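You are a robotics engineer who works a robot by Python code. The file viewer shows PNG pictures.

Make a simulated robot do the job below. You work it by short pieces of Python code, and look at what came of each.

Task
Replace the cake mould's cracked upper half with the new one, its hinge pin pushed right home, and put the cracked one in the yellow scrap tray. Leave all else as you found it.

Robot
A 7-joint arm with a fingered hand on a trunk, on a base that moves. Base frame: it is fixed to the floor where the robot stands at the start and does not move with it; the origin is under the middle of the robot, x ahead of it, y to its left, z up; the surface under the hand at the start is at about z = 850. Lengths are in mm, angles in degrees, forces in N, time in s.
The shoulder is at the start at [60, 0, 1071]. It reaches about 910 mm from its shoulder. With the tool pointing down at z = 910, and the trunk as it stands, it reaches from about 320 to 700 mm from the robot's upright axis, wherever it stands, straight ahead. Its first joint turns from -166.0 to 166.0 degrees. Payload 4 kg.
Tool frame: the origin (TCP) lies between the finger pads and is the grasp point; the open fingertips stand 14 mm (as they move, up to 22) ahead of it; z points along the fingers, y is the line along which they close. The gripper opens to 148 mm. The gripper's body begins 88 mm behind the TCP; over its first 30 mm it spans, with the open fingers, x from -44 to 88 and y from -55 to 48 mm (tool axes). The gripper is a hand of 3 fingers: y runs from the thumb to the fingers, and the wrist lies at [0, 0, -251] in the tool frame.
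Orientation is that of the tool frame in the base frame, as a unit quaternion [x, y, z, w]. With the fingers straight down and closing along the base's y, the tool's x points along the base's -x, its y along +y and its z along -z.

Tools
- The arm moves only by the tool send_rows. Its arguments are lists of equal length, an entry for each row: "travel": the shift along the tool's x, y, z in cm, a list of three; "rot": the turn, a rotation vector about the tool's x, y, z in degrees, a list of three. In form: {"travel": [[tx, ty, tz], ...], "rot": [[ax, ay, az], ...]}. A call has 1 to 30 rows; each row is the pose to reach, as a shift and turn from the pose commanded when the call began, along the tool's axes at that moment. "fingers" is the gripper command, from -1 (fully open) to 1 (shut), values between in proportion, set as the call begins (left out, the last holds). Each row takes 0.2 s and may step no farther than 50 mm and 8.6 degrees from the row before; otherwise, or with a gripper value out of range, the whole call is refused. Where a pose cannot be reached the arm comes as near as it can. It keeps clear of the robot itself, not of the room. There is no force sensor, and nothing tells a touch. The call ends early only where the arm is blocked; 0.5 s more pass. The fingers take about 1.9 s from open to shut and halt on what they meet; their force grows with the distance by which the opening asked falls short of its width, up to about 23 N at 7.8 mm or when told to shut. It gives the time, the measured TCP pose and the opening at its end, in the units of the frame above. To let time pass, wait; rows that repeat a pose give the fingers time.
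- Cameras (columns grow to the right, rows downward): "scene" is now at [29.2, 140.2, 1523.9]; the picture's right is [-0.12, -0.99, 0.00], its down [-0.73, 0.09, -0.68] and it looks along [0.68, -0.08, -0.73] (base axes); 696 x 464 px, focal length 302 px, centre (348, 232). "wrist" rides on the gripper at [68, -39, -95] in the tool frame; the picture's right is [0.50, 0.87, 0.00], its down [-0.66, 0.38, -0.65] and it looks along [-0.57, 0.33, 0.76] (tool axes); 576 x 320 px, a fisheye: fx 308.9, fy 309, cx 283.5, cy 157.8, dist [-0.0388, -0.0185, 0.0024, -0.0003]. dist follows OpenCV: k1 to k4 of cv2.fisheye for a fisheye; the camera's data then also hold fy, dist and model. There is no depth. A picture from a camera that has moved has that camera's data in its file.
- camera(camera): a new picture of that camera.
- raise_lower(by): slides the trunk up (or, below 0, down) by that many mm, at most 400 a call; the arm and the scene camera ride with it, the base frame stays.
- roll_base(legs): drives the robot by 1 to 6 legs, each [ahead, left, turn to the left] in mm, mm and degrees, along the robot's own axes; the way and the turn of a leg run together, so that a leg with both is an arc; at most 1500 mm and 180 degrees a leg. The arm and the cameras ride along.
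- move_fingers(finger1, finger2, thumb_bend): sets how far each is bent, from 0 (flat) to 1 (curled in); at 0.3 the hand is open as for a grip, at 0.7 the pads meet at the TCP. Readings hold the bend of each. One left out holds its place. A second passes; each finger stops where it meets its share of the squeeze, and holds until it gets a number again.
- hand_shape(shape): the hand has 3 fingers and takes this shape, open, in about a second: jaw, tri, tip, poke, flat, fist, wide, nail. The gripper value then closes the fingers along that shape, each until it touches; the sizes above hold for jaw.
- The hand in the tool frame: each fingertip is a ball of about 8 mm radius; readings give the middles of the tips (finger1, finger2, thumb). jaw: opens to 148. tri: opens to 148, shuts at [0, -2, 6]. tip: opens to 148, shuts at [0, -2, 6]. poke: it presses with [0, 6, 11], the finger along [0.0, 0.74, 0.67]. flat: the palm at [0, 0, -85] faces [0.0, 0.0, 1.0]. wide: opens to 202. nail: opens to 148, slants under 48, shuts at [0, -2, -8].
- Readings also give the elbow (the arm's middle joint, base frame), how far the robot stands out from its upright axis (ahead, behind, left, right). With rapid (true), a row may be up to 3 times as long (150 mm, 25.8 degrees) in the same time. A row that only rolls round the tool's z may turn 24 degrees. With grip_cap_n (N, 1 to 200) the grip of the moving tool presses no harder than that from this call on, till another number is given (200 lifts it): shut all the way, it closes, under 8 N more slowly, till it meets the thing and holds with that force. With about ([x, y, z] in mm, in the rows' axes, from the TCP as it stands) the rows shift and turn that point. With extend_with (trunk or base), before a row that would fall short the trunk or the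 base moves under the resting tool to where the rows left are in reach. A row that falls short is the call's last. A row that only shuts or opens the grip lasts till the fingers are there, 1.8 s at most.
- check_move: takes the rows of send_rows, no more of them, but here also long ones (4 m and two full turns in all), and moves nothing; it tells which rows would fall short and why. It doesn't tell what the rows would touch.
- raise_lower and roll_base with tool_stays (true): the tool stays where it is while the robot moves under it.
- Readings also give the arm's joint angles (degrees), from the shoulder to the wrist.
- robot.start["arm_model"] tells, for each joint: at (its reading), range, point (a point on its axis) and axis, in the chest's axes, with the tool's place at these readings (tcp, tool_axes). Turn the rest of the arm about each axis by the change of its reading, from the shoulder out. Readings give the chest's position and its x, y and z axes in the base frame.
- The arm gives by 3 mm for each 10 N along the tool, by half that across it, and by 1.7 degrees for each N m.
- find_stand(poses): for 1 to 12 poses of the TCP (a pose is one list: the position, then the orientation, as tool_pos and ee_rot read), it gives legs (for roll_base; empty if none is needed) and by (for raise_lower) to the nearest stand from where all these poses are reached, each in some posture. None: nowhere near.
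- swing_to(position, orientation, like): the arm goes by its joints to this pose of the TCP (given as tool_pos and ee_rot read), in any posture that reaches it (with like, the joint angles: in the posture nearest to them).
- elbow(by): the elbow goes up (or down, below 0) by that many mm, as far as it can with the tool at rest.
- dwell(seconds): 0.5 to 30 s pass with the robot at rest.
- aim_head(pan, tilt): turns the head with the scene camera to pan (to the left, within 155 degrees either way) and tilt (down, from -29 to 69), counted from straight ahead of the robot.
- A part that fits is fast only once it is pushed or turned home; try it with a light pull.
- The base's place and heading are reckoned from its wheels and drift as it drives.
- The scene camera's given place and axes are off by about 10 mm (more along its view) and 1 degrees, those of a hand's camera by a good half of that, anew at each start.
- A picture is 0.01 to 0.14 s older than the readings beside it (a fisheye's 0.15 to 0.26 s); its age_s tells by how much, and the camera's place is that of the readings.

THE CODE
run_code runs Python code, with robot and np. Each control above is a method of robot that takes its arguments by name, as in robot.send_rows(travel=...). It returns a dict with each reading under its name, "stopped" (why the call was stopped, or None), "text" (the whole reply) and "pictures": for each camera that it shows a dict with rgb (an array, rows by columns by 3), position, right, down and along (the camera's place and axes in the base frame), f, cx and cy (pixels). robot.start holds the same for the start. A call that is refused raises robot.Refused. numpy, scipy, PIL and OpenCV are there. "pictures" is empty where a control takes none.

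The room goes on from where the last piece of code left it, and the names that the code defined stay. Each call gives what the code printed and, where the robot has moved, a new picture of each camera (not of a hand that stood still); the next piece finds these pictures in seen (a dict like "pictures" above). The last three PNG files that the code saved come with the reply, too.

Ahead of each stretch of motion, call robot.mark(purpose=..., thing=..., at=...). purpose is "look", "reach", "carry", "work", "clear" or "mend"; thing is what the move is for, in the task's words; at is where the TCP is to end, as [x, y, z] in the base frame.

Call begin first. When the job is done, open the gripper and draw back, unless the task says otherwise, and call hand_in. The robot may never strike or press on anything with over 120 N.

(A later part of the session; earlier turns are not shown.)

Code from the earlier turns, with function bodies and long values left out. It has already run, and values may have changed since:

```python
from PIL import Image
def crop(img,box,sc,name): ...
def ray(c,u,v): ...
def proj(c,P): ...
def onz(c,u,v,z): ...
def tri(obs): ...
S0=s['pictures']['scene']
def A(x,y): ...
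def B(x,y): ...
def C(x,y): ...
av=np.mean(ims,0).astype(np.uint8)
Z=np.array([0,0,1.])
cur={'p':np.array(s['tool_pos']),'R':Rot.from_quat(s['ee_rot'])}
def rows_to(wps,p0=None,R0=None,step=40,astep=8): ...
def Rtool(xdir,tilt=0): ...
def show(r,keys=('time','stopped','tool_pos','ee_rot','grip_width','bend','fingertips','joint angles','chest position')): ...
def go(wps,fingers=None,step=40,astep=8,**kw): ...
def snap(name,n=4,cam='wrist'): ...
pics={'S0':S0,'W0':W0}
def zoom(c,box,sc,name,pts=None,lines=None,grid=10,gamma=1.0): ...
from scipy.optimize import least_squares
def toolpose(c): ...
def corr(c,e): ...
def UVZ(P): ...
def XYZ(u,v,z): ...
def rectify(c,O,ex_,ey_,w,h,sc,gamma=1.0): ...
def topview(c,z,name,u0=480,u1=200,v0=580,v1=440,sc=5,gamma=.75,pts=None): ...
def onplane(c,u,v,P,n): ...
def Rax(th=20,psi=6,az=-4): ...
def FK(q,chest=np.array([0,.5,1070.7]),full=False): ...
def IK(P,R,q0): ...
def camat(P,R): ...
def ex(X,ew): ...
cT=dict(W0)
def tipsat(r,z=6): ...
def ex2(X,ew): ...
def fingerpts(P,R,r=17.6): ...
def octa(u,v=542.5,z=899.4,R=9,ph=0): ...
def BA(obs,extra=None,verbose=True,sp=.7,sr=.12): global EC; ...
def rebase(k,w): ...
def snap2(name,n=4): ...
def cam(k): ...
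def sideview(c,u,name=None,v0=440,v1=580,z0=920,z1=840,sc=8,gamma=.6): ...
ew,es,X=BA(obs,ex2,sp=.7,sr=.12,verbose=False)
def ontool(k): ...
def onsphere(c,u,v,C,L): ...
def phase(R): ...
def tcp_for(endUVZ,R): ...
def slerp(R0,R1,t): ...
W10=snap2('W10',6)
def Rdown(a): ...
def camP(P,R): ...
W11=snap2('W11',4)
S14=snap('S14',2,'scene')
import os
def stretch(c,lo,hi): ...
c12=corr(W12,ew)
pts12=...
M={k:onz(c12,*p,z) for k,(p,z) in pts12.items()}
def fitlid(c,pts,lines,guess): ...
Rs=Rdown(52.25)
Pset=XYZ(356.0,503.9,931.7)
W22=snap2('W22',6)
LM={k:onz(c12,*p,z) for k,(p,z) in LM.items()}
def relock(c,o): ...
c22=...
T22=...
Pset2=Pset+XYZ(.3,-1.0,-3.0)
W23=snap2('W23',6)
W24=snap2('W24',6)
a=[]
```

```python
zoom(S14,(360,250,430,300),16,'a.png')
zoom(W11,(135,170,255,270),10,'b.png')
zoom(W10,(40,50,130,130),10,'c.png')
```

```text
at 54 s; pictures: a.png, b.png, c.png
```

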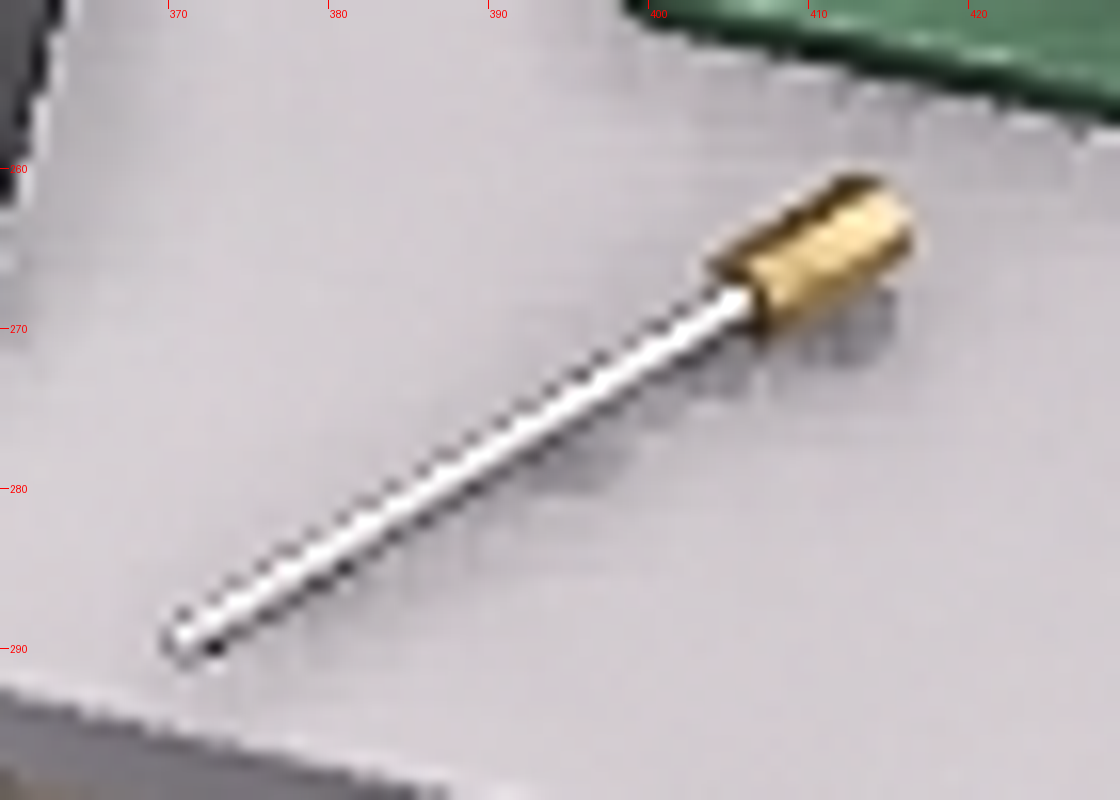

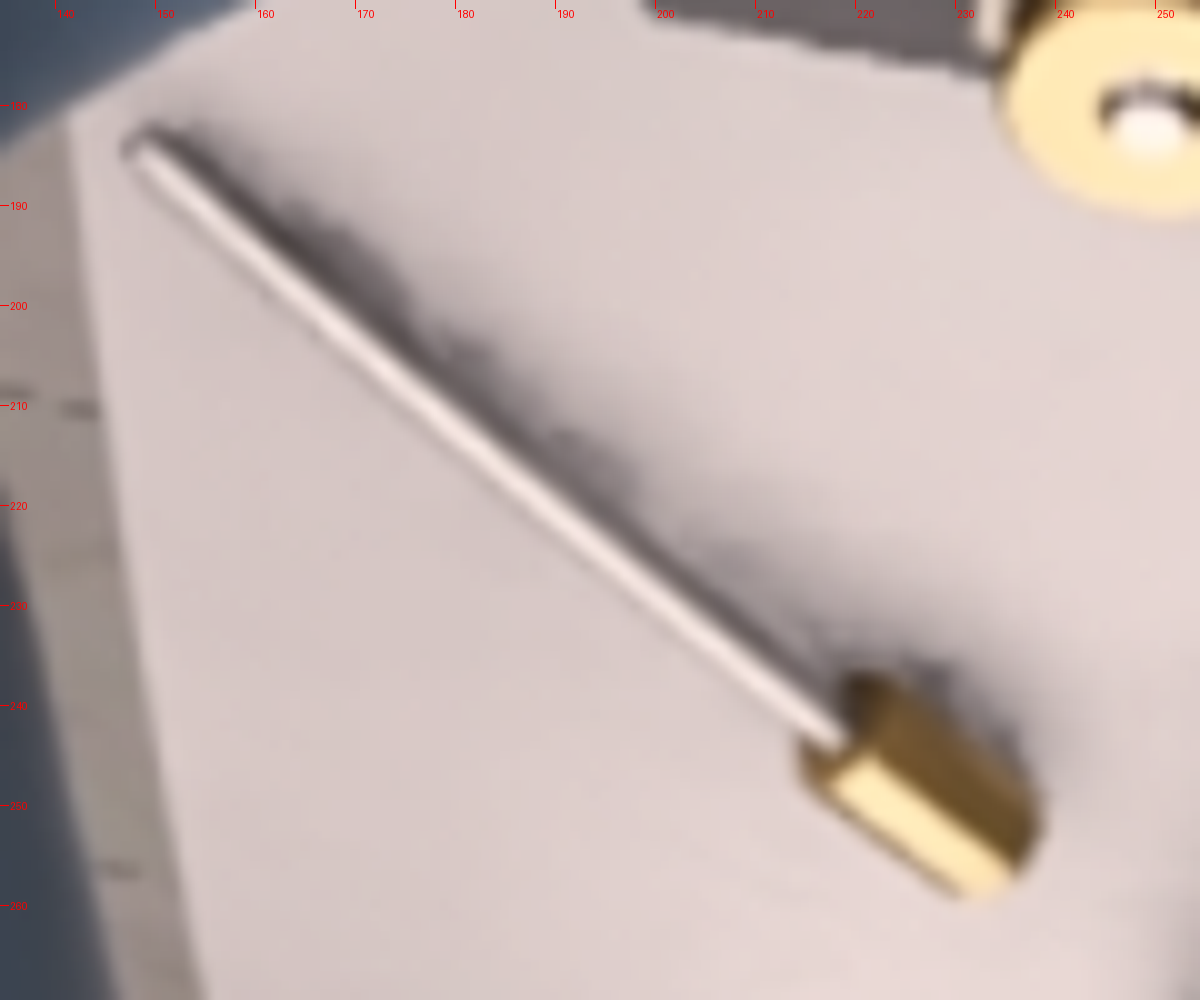

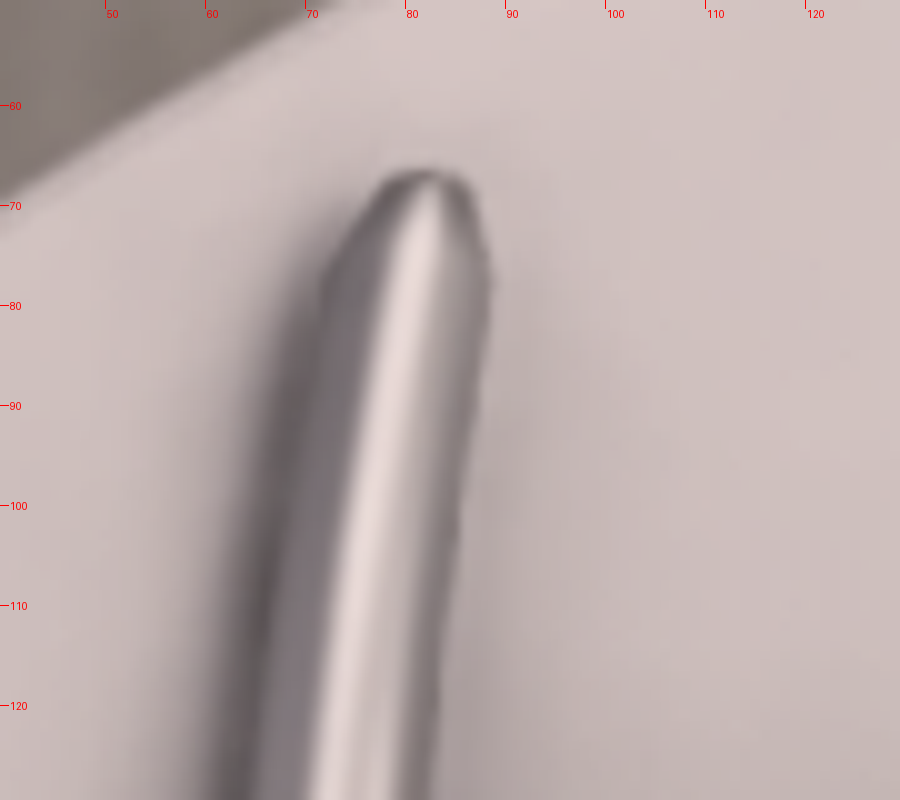

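```python
c10,c11,cS=corr(W10,ew),corr(W11,ew),corr(S14,es)
tip,e=tri([(c10,82,68),(c11,147.3,183.3),(cS,370,289.7)]);print(UVZ(tip),e)
hin,e=tri([(c11,218.8,243.5),(cS,405.7,268)]);print(UVZ(hin),e)
hen,e=tri([(c11,233.5,253.3),(cS,414,263)]);print(UVZ(hen),e)
print(np.linalg.norm(tip-hin),np.linalg.norm(hen-hin))
pd=tip-hin;pd[2]=0;pd/=np.linalg.norm(pd);pa=np.degrees(np.arctan2(pd[1],pd[0]));print(pa)
Rpk=Rdown(pa+120);Rin=Rdown(69.45+120)
G=hin+pd*30;G[2]=859
e1=np.array([.866,.5,0])
Ppk=G-Rpk.apply(e1*3+[0,0,5.5])
print(UVZ(Ppk),Ppk)
Rc_=cur['R']
def Rd(t):return Rdown(52.25+(pa+120-52.25)*t)
p0=cur['p'].copy()
wp=[(p0+40*Z,Rd(0),20),(XYZ(300,485,985),Rd(.3)),(XYZ(190,465,965),Rd(.75)),(Ppk+50*Z,Rd(1)),(Ppk+42*Z,Rd(1))]
tr,ro=rows_to(wp+[(Ppk,Rpk)],step=40,astep=8.4)
print(len(tr));print(robot.check_move(travel=tr[:30],rot=ro[:30])['text'])
q=cur['r']['joint angles']
for p,R in[w[:2] for w in wp]+[(Ppk,Rpk),(XYZ(200,540,905),Rin),(XYZ(266,540,905),Rin)]:
    q,e=IK(p,R,q);print(q,round(e,2))
```

```text
[180.3 392.5 855.6] [array([ 3. , -2.7]), array([1.2, 0.6]), array([0.2, 0.6])]
[100.8 477.5 862.6] [array([-0.1, -0.1]), array([ 0. , -0.1])]
[ 81.1 498.4 862.3] [array([0.3, 0.4]), array([-0.1,  0.2])]
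116.51305115437918 28.722534278826156
116.36466610473352
[123.5 457.6 864.5] [471.8 -45.  864.5]
28
every row is in reach
fingertips at the last pose, as now bent (base frame): [[440.0, -59.0, 859.0], [473.0, -12.0, 859.0], [500.0, -64.0, 859.0]]
[-21.3  40.1  -8.4  71.4   5.8  68.9  50.5] 0.0
[-10.7  30.8   2.5  84.6  -1.4  64.6  -4. ] 0.0
[ 12.   22.1  17.1 103.7  -7.7  55.4 -92. ] 0.0
[  27.8   24.1   25.8  113.1  -14.3   45.9 -140.2] 0.0
[  27.4   24.9   25.4  113.5  -14.9   44.7 -139.7] 0.0
[  25.2   29.8   22.9  114.9  -18.1   38.6 -137.2] 0.0
[  9.6  37.9  13.4  88.8 -10.1  54.4 -92.5] 0.0
[  2.4  42.1  13.4  81.2 -10.6  58.  -86.1] 0.0
at 54 s; pictures: scene, wrist
```

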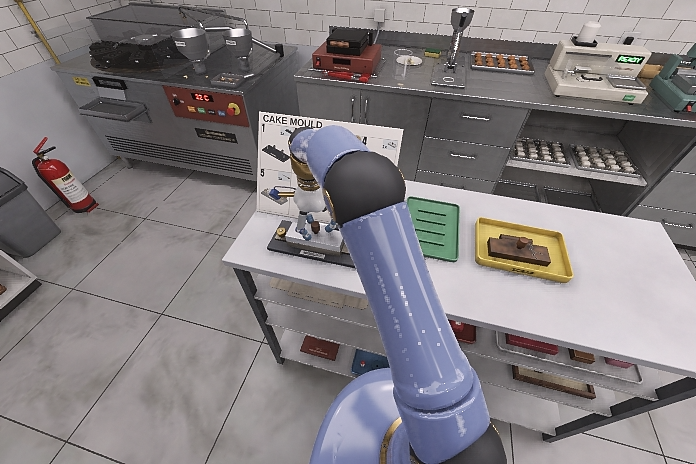

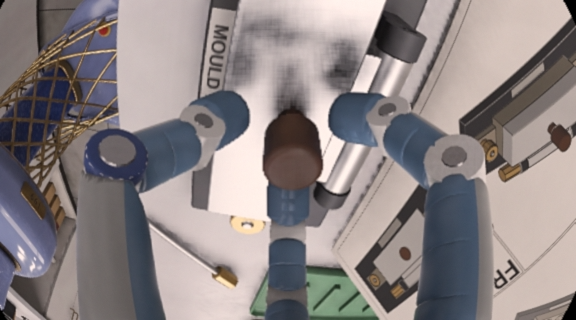

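```python
Ppk=G-Rpk.apply(e1*4+[0,0,5.5])
r=go([(p0+36*Z,Rd(0),18)])
robot.mark(purpose='reach',thing="hinge pin",at=Ppk.tolist())
wp=[(XYZ(300,485,985),Rd(.3)),(XYZ(190,465,965),Rd(.72)),(Ppk+50*Z,Rd(.96)),(Ppk+32*Z,Rd(1),9)]
r=go(wp,fingers=.57,step=40,astep=8.4)
W25=snap2('W25',6)
c=corr(W25,ew)
zoom(W25,(180,0,480,320),3.8,'a.png',gamma=.9,grid=20,pts=proj(c,[tip,hin,hen]))
```

```text
time 54.5
stopped None
tool_pos [594.9, 158.0, 967.8]
ee_rot [0.899, 0.439, 0.002, 0.001]
grip_width 54.6
bend [0.55, 0.55, 0.56]
fingertips [[30.5, 17.7, 6.7], [-31.0, 18.6, 4.6], [-0.4, -35.5, 6.2]]
joint angles [-21.5, 39.9, -8.5, 72.2, 5.7, 68.1, 50.9]
chest position [0.4, 0.6, 1069.5]
time 59.9
stopped None
tool_pos [471.5, -44.1, 899.8]
ee_rot [-0.473, 0.881, 0.0, -0.001]
grip_width 31.4
bend [0.62, 0.62, 0.61]
fingertips [[19.9, 12.5, 5.9], [-19.7, 12.0, 5.9], [0.0, -24.2, 6.3]]
joint angles [26.5, 25.5, 24.5, 113.7, -15.0, 43.9, -139.6]
chest position [0.2, 0.5, 1069.5]
W25 cmd [124.2 458.3 896.5] meas-cmd [-0.  -1.3  3.3] cam-cmd [-0.7 -0.8  3.5] rot cam-cmd [0.08, -0.09, -0.2] rot meas-cmd [0.08, -0.09, 0.1]
at 60 s; pictures: scene, wrist, a.png
```

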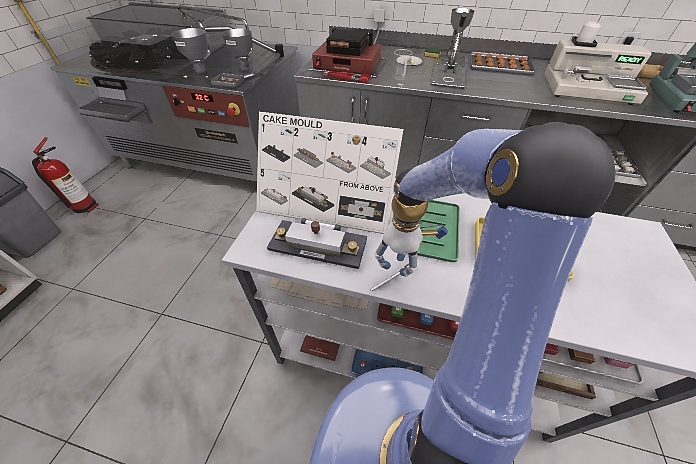

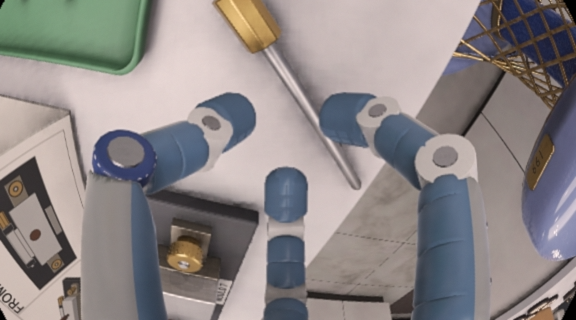

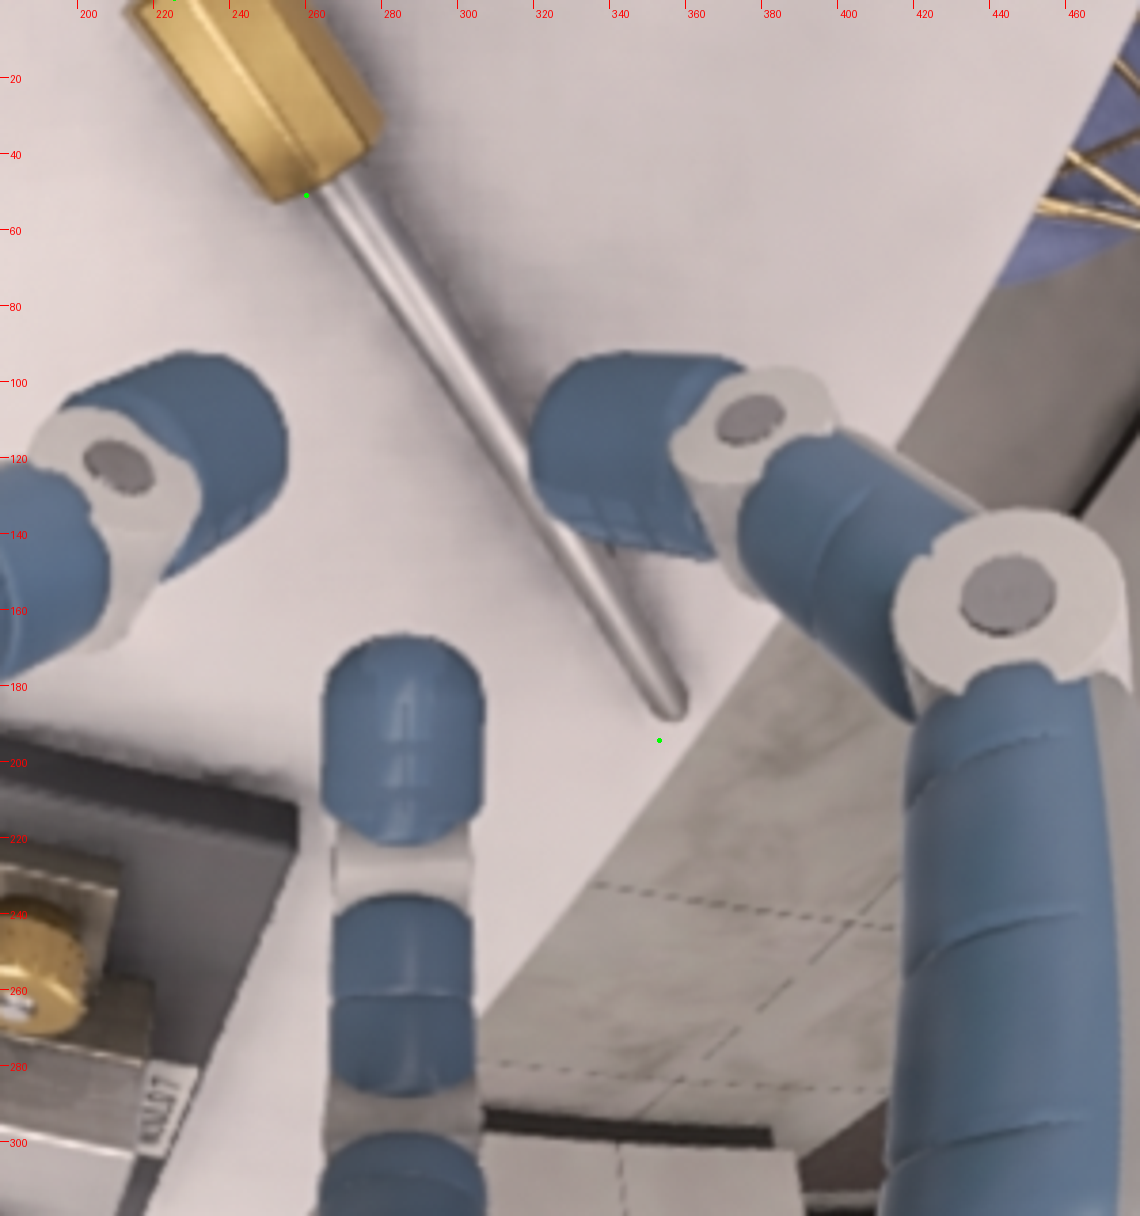

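```python
zoom(W25,(205,0,305,80),12,'a.png',gamma=.9)
zoom(W25,(150,180,380,320),6,'b.png',gamma=.8,pts=proj(c,[X['studR'],X['tabF'],X['tabB'],XYZ(222,453,865.8),XYZ(222,453,853.5),LM['labelFR'],X['lidFR']]))
for zt in(848,850,852,854):
    a=onz(c,264.5,42,zt+8.3);b=onz(c,357.3,187.7,zt+3.9);print(zt,UVZ(a),UVZ(b),np.linalg.norm(a-b))
print(tri([(c,357.3,187.7),(c11,147.3,183.3),(cS,370,289.7),(c10,82,68)]),UVZ(tri([(c,357.3,187.7),(c11,147.3,183.3),(cS,370,289.7),(c10,82,68)])[0]))
print(UVZ(tri([(c,264.5,42),(c11,218.8,243.5),(cS,405.7,268)])[0]))
```

```text
848 [ 98.3 476.5 856.3] [176.8 390.3 851.9] 116.70386378306927
850 [ 97.6 476.6 858.3] [175.  391.6 853.9] 115.06579672113314
852 [ 96.9 476.7 860.3] [173.2 392.9 855.9] 113.42776559598347
854 [ 96.2 476.8 862.3] [171.5 394.2 857.9] 111.78977198734195
(array([429.9,  30. , 854.2]), [array([-3.1,  4.1]), array([1.2, 0.4]), array([0.7, 1.2]), array([-1.1, -1. ])]) [179.  392.  854.2]
[ 98.8 477.5 861.1]
at 60 s; pictures: a.png, b.png
```

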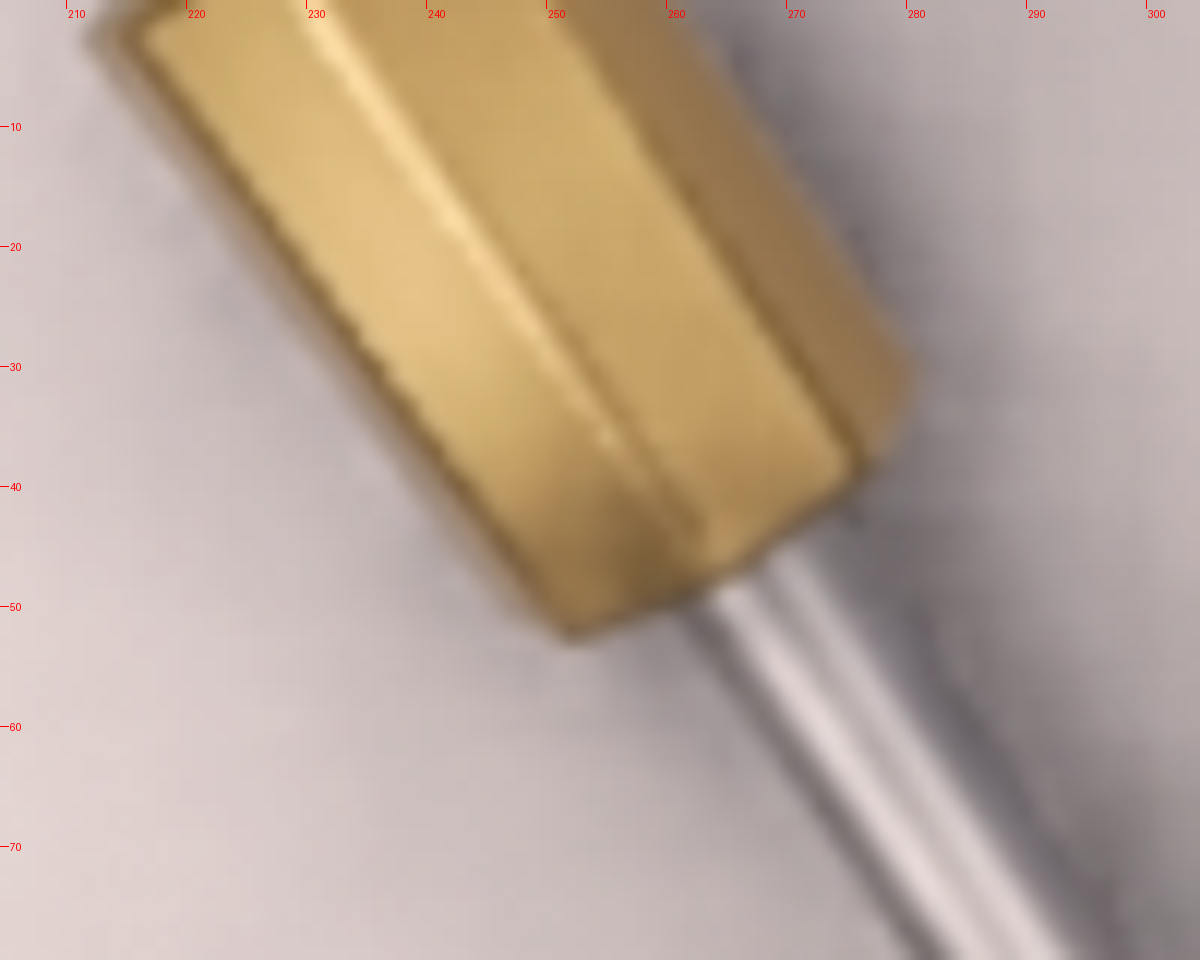

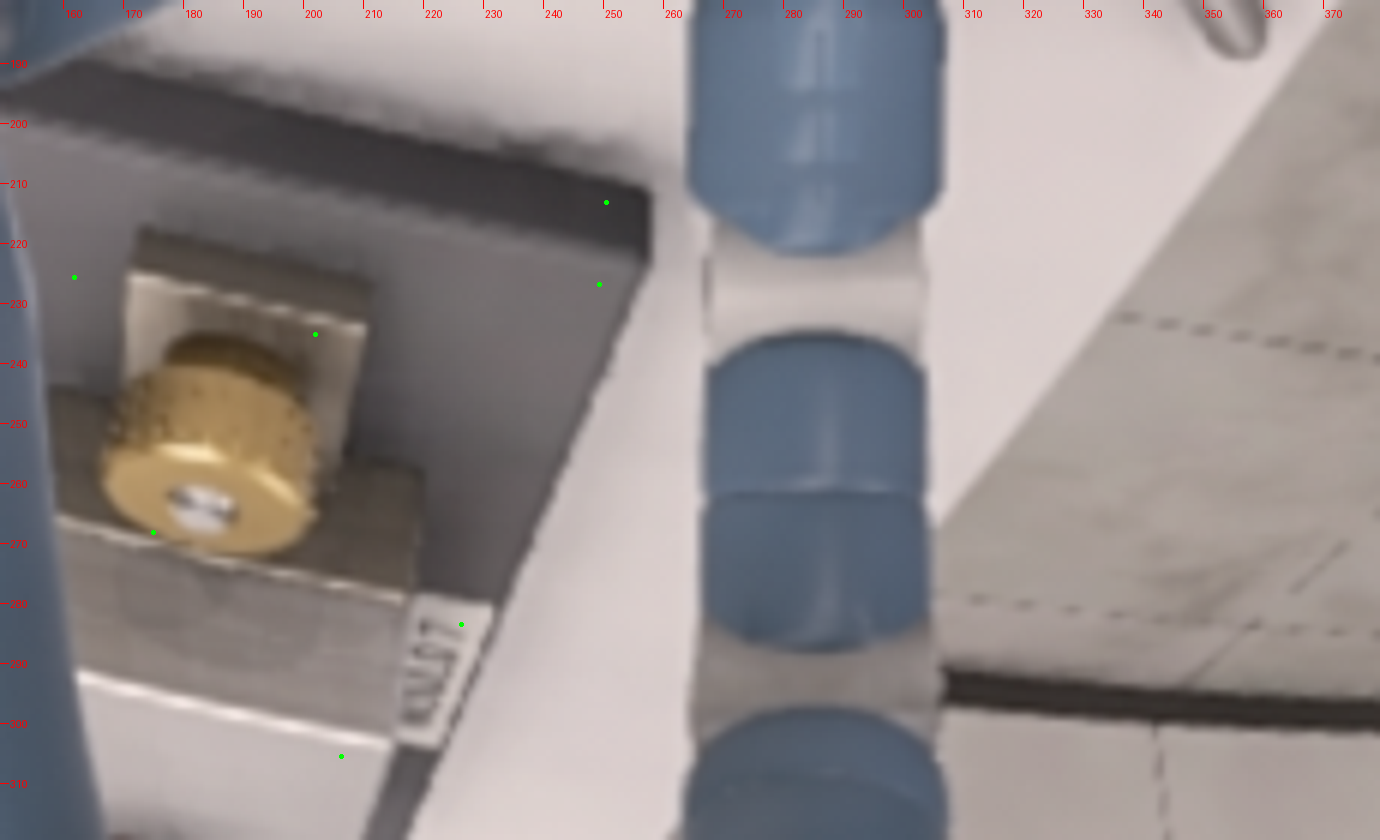

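```python
S25=snap('S25',4,'scene')
print(S25['position'],S25['along'].round(4).tolist(),S0['along'].round(4).tolist())
box=(215,100,470,300)
a=av[box[1]:box[3],box[0]:box[2]].astype(float);b=S25['rgb'][box[1]:box[3],box[0]:box[2]].astype(float)
Image.fromarray(np.clip(128+2*(b-a),0,255).astype(np.uint8)).resize((1275,1000),Image.NEAREST).save('a.png')
o25=[(X['studR'],(183,265.3)),(X['tabF'],(210.5,234)),(X['tabB'],(171,225)),(LM['labelFR'],(231.5,280.5)),(LM['labelFL'],(222.5,304.5)),(XYZ(279,471.8,908.5),(214.5,303.5)),(tip,(357.3,187.7)),(hin,(264.5,42))]
for sp,sr in((5,.1),(.5,2),(3,1)):
    f=lambda e:np.r_[np.concatenate([(proj(corr(c,e),P)[0]-p)/(.7 if i<6 else 3) for i,(P,p) in enumerate(o25)]),e[:3]/sp,e[3:]/sr]
    res=least_squares(f,np.zeros(6));c2=corr(c,res.x)
    Rw=np.stack([c['right'],c['down'],c['along']],1)
    print(round(res.cost,1),'shift',UVZ(c2['position']-c['position']),'rot',UVZ(Rw@res.x[3:]).round(2).tolist(),res.fun[:16].round(1))
print(W25['read'])
```

```text
[  29.2  140.2 1523.1] [0.6759, -0.0819, -0.7325] [0.6759, -0.0819, -0.7325]
16.0 shift [-0.3  5.3  3.5] rot [0.03, 0.02, -0.07] [ 0.4  0.8 -0.3 -1.5 -1.1 -1.7  1.2  1.3 -0.5  0.4 -0.7 -0.1  0.5  1.5
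  2.4  3.2]
20.8 shift [-0.2  0.6  0.2] rot [-0.72, 0.69, -0.89] [-0.7  1.1 -1.2 -1.4 -2.3 -1.9  2.9  1.1  2.1 -0.2 -1.1  0.4  1.   1.5
  1.   2.4]
14.4 shift [-0.4  4.6  2.7] rot [0.46, 0.18, -0.48] [ 0.3  1.3 -0.9 -1.5 -1.9 -1.2  1.7  0.8  0.5 -0.1 -0.1 -0.1  0.4  1.
  1.5  2.9]
{'stopped': None, 'time': 59.9, 'tool_pos': [471.5, -44.1, 899.8], 'ee_rot': [-0.473, 0.881, 0.0, -0.001], 'grip_width': 31.4, 'shape': 'jaw', 'bend': [0.62, 0.62, 0.61], 'fingertips': [[19.9, 12.5, 5.9], [-19.7, 12.0, 5.9], [0.0, -24.2, 6.3]], 'joint angles': [26.5, 25.5, 24.5, 113.7, -15.0, 43.9, -139.6], 'elbow': [219.1, -65.3, 1361.2], "joints allow a turn about the tool's z of": [360.0, -70.0], 'trunk travel left (down, up)': [-506.0, 84.0], 'robot x, y, heading': [1.4, -4.8, 0.1], 'stands out': [533.0, 285.0, 327.0, 261.0], 'chest position': [0.2, 0.5, 1069.5], 'chest axes': [[1.0, 0.0, 0.0], [0.0, 1.0, 0.0], [0.0, 0.0, 1.0]], 'head pan, tilt': [-6.9, 47.1]}
at 60 s; pictures: a.png
```

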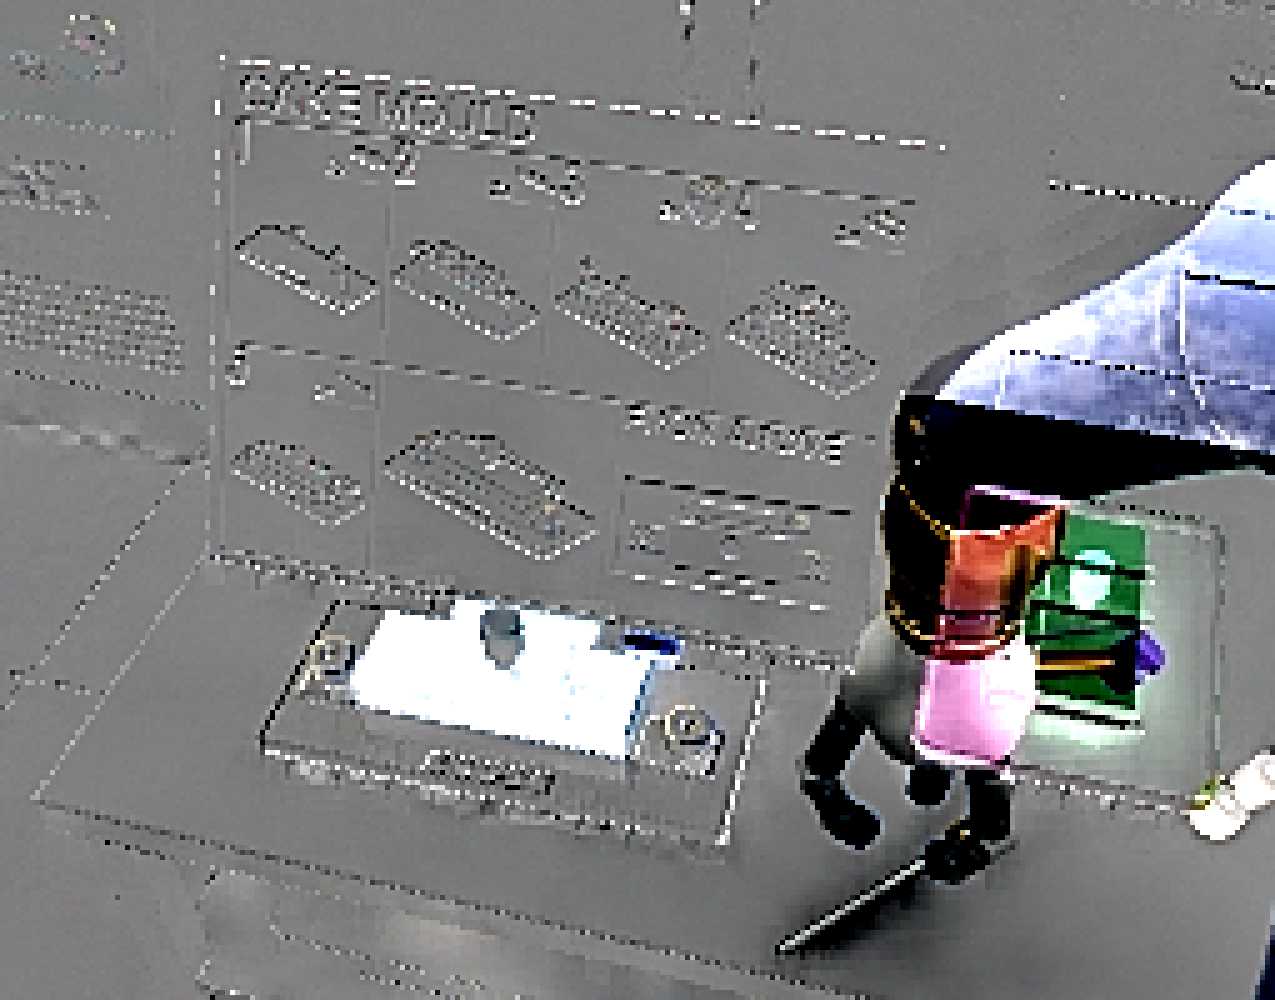

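```python
zt=849.0
hinL=onz(c,264.5,42,zt+8.3);tipL=onz(c,357.3,187.7,zt+3.9)
pd=tipL-hinL;pd[2]=0;pd/=np.linalg.norm(pd);pa=np.degrees(np.arctan2(pd[1],pd[0]));print(pa)
Rpk=Rdown(pa+120)
G=hinL+pd*30;G[2]=zt+8.3
Ppk=G-Rpk.apply(e1*4+[0,0,5.7])
cur['p']=cur['p']+XYZ(-.2,-.7,3.0)   # the readings have stood about 3 mm over my tally since the half was set down
print(UVZ(Ppk))
robot.mark(purpose='reach',thing="hinge pin",at=Ppk.tolist())
r=go([(Ppk+12*Z,Rpk,13),(Ppk+3*Z,Rpk,5),(Ppk,Rpk)])
W26=snap2('W26',6)
c=corr(W26,ew)
zoom(W26,(180,0,480,320),3.8,'a.png',gamma=.9,grid=20,pts=proj(c,[tipL,hinL]))
```

```text
117.14176731573635
[121.1 457.1 863. ]
time 61.1
stopped None
tool_pos [471.2, -46.4, 864.6]
ee_rot [-0.479, 0.878, 0.0, -0.001]
grip_width 32.0
bend [0.62, 0.62, 0.61]
fingertips [[19.9, 12.5, 5.9], [-19.7, 12.0, 5.9], [0.0, -24.2, 6.3]]
joint angles [25.4, 29.6, 22.8, 115.0, -18.0, 38.7, -138.3]
chest position [0.2, 0.5, 1070.7]
W26 cmd [121.1 457.1 863. ] meas-cmd [0.8 0.4 1.6] cam-cmd [-0.5  1.   2.1] rot cam-cmd [-0.02, -0.13, -0.02] rot meas-cmd [0.07, -0.09, 0.09]
at 61 s; pictures: scene, wrist, a.png
```

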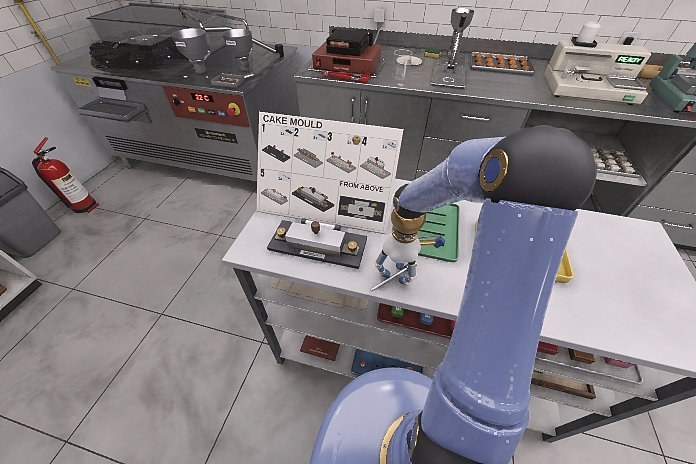

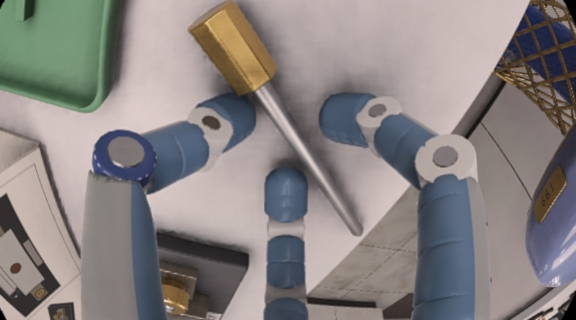

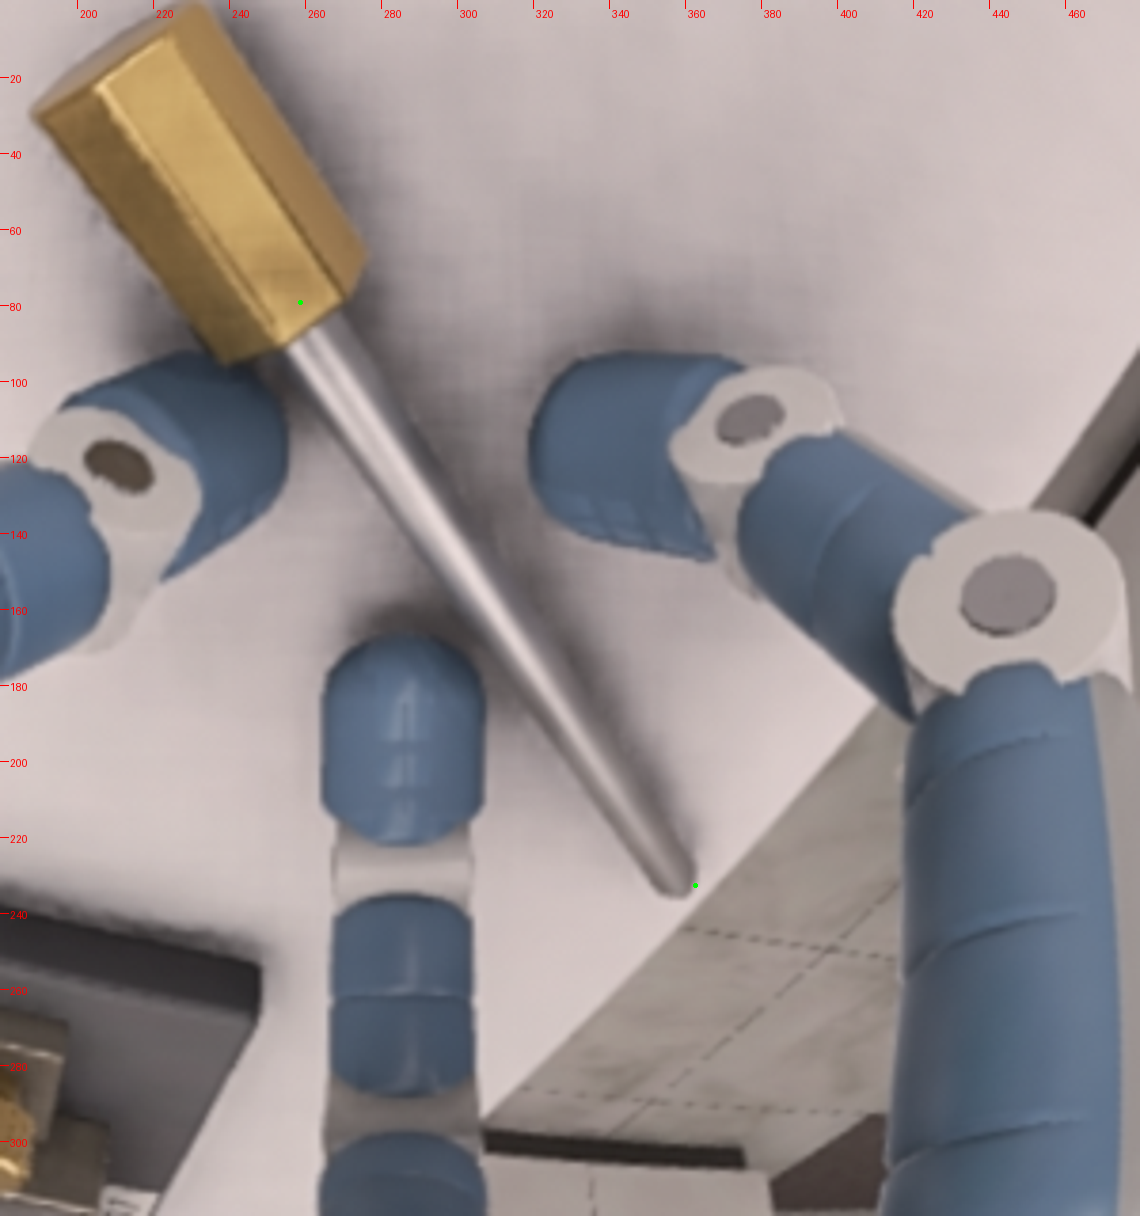

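```python
cTc=corr(cT,ew)
for z in(3,5,7,9):
    a=onplane(cTc,256.8,80.5,np.array([0,0,z]),Z);b=onplane(cTc,358.8,234,np.array([0,0,z+4.4]),Z);e=onplane(cTc,209.5,15,np.array([0,0,z-1.1]),Z)
    w=np.linalg.norm(onplane(cTc,237.5,95,np.array([0,0,z-3]),Z)-onplane(cTc,276.3,67.5,np.array([0,0,z+3]),Z))
    print(z,a,b,round(np.linalg.norm(a-b),1),round(np.linalg.norm(a-e),1),round(w,1),'lateral',round(a@e1,1),round(b@e1,1))
```

```text
3 [ 19.7 -24.5   3. ] [-37.6  71.4   7.4] 111.9 28.8 16.7 lateral 4.8 3.1
5 [ 18.8 -24.2   5. ] [-39.7  73.7   9.4] 114.0 29.4 17.0 lateral 4.2 2.5
7 [ 17.8 -23.8   7. ] [-41.7  75.9  11.4] 116.2 30.0 17.3 lateral 3.5 1.8
9 [ 16.9 -23.5   9. ] [-43.7  78.1  13.4] 118.4 30.6 17.7 lateral 2.9 1.2
at 61 s; pictures: none, as the robot has not moved
```

```python
Pq=Ppk-1.3*Z
r=go([(Pq,Rpk)],fingers=1)
W27=snap2('W27',3)
zoom(W27,(180,0,480,320),3.2,'a.png',gamma=.9,grid=20)
```

```text
time 61.8
stopped None
tool_pos [471.4, -47.8, 864.6]
ee_rot [-0.478, 0.878, -0.003, 0.0]
grip_width 22.5
bend [0.64, 0.64, 0.64]
fingertips [[16.9, 10.2, 5.7], [-15.5, 10.0, 6.6], [0.0, -19.4, 6.6]]
joint angles [25.4, 29.5, 22.7, 115.2, -18.2, 38.5, -138.1]
chest position [0.2, 0.3, 1070.6]
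W27 cmd [121.1 457.1 861.7] meas-cmd [-0.4  1.1  2.9] cam-cmd [-0.9  0.8  2. ] rot cam-cmd [-0.36, -0.16, -0.08] rot meas-cmd [-0.26, -0.23, -0.01]
at 62 s; pictures: scene, wrist, a.png
```

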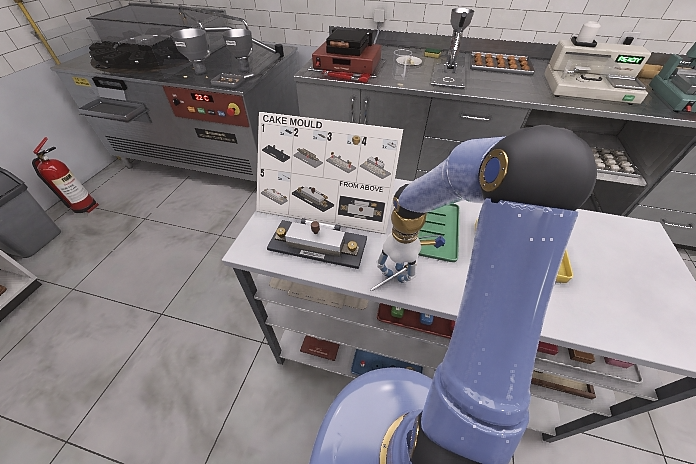

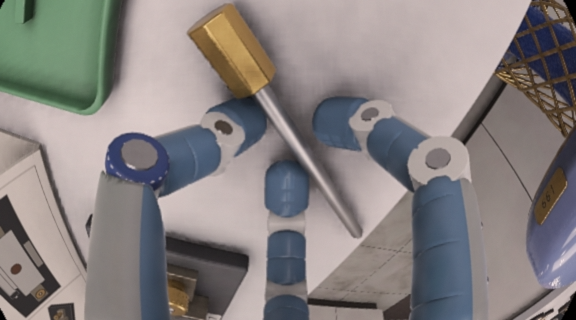

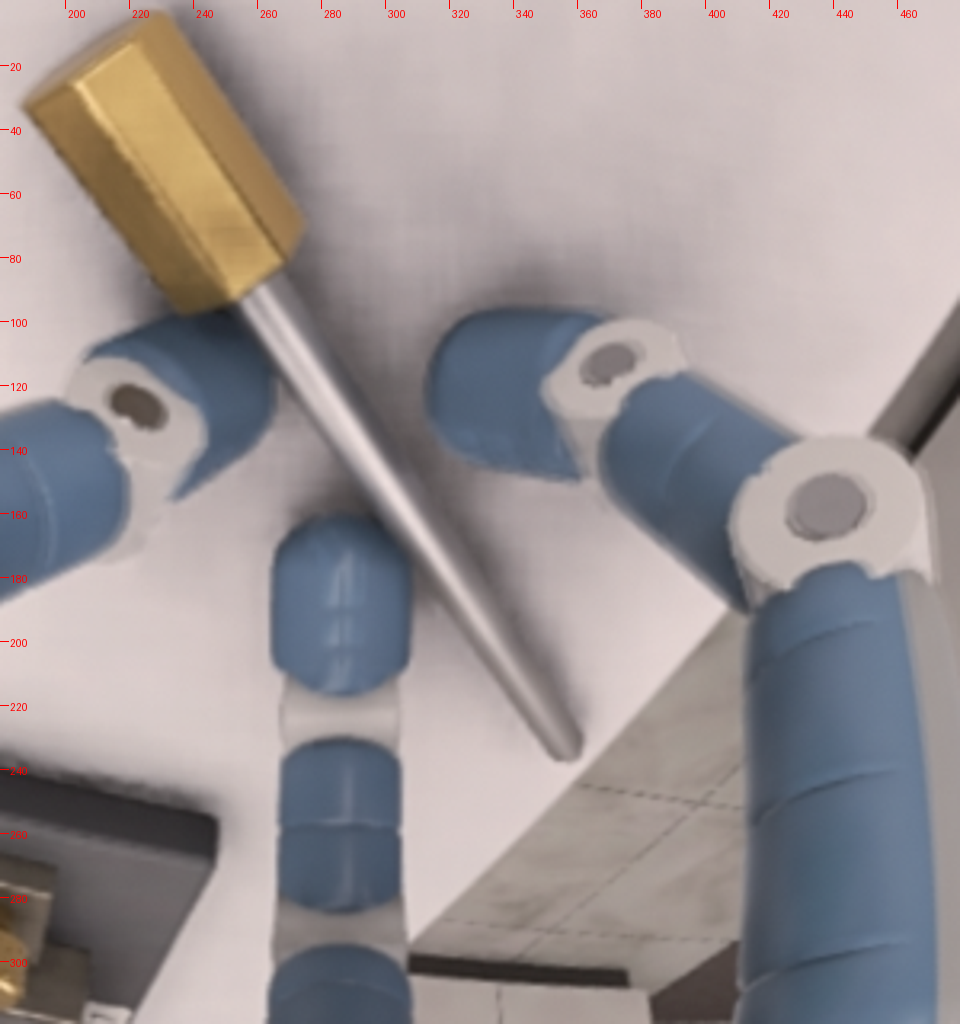

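```python
r=go([(Pq+.7*Z,Rpk)]*4,fingers=1)
W28=snap2('W28',3)
zoom(W28,(180,0,480,320),3.2,'a.png',gamma=.9,grid=20)
```

```text
time 63.2
stopped None
tool_pos [468.3, -47.0, 864.2]
ee_rot [-0.479, 0.878, -0.001, 0.0]
grip_width 8.1
bend [0.68, 0.71, 0.69]
fingertips [[11.8, 6.8, 5.6], [-4.7, 2.0, 4.6], [0.2, -6.9, 3.9]]
joint angles [25.3, 29.6, 22.7, 115.2, -18.1, 38.5, -138.1]
chest position [0.2, 0.5, 1070.5]
W28 cmd [121.1 457.1 862.4] meas-cmd [-0.8 -2.1  1.8] cam-cmd [-0.8 -0.8  0.3] rot cam-cmd [0.06, -0.22, -0.02] rot meas-cmd [-0.09, -0.07, 0.09]
at 63 s; pictures: scene, wrist, a.png
```

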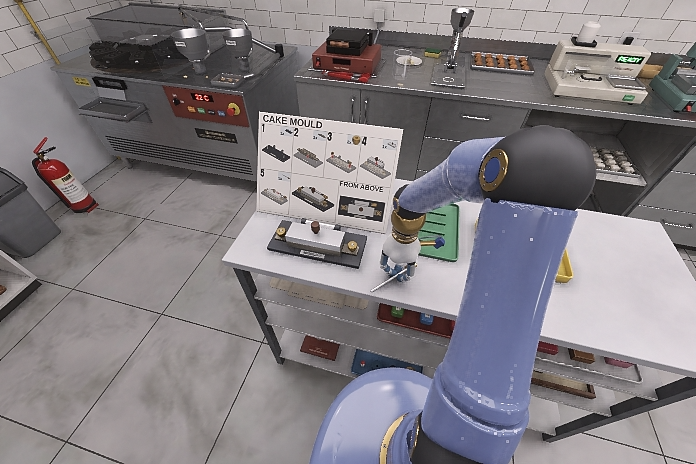

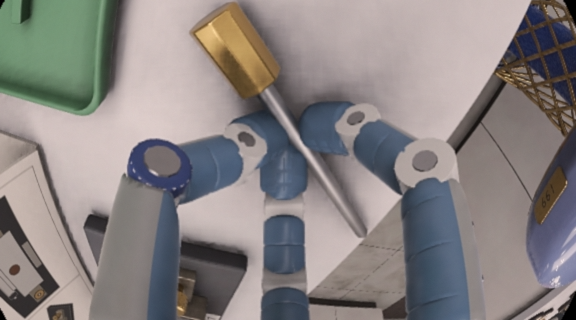

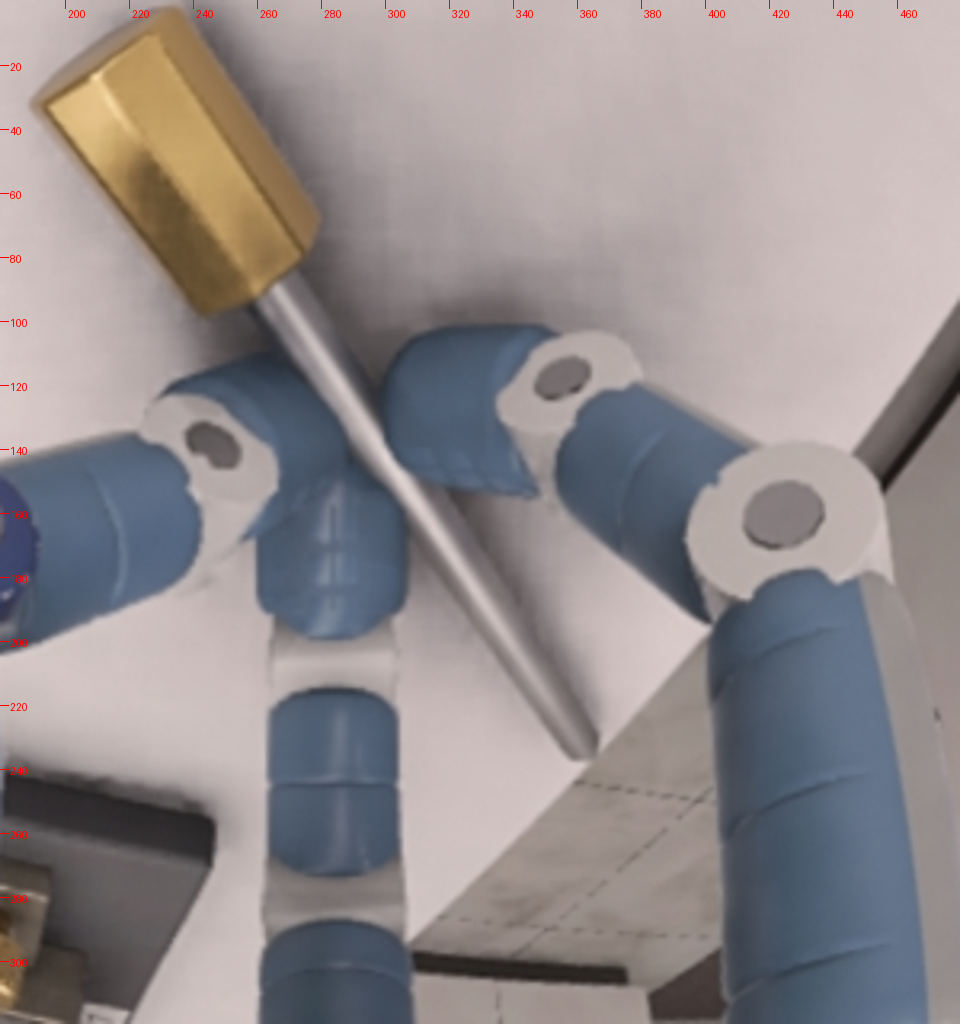

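```python
def pinfit(a_px,b_px,e_px):
    # head's inner centre, tip, head's end centre -> 3D in the tool frame, from known lengths on one line
    ra,rb,re=[ray(cTc,*p) for p in(a_px,b_px,e_px)];o=cTc['position']
    def f(x):
        A_=x[:3];d=x[3:]/np.linalg.norm(x[3:])
        return np.r_[proj(cTc,A_)[0]-a_px,proj(cTc,A_+116*d)[0]-b_px,proj(cTc,A_-29.9*d)[0]-e_px,(np.linalg.norm(x[3:])-1)*10]
    res=least_squares(f,[18,-24,6,-.5,.866,0]);d=res.x[3:]/np.linalg.norm(res.x[3:]);return res.x[:3],d,res.fun
print(pinfit((256.8,80.5),(358.8,234),(209.5,15)))
print(pinfit((261.3,82),(361.8,235.3),(212.3,16)))
robot.mark(purpose='mend',thing="hinge pin",at=(Ppk+12*Z).tolist())
r=go([(Ppk+12*Z,Rpk,3.5)])
W29=snap2('W29',4)
zoom(W29,(180,0,480,320),3.2,'a.png',gamma=.9,grid=20)
d1=np.clip(128+2*(W29['rgb'].astype(float)-W28['rgb']),0,255).astype(np.uint8)
crop(d1,(180,0,480,320),3.2,'b.png')
```

```text
(array([ 17.9, -24. ,   6.4]), array([-0.5,  0.9,  0. ]), array([-0.5,  0.3,  0.2, -0.1,  0.3, -0.2,  0. ]))
(array([ 18.8, -22.7,   4.5]), array([-0.5,  0.9,  0. ]), array([-1. ,  0.7,  0.3, -0.2,  0.7, -0.5, -0. ]))
time 64.6
stopped None
tool_pos [469.9, -47.4, 874.1]
ee_rot [-0.479, 0.878, -0.001, 0.0]
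grip_width 7.4
bend [0.67, 0.71, 0.69]
fingertips [[11.8, 6.8, 5.6], [-5.5, 1.3, 4.6], [0.2, -6.9, 3.9]]
joint angles [25.9, 28.4, 23.5, 115.0, -17.2, 39.9, -138.8]
chest position [0.7, 0.4, 1070.5]
W29 cmd [121.1 457.1 875. ] meas-cmd [-0.6 -0.4 -0.9] cam-cmd [ 0.1  0.4 -1.8] rot cam-cmd [0.13, -0.03, 0.05] rot meas-cmd [-0.09, -0.07, 0.09]
at 65 s; pictures: scene, wrist, a.png, b.png
```

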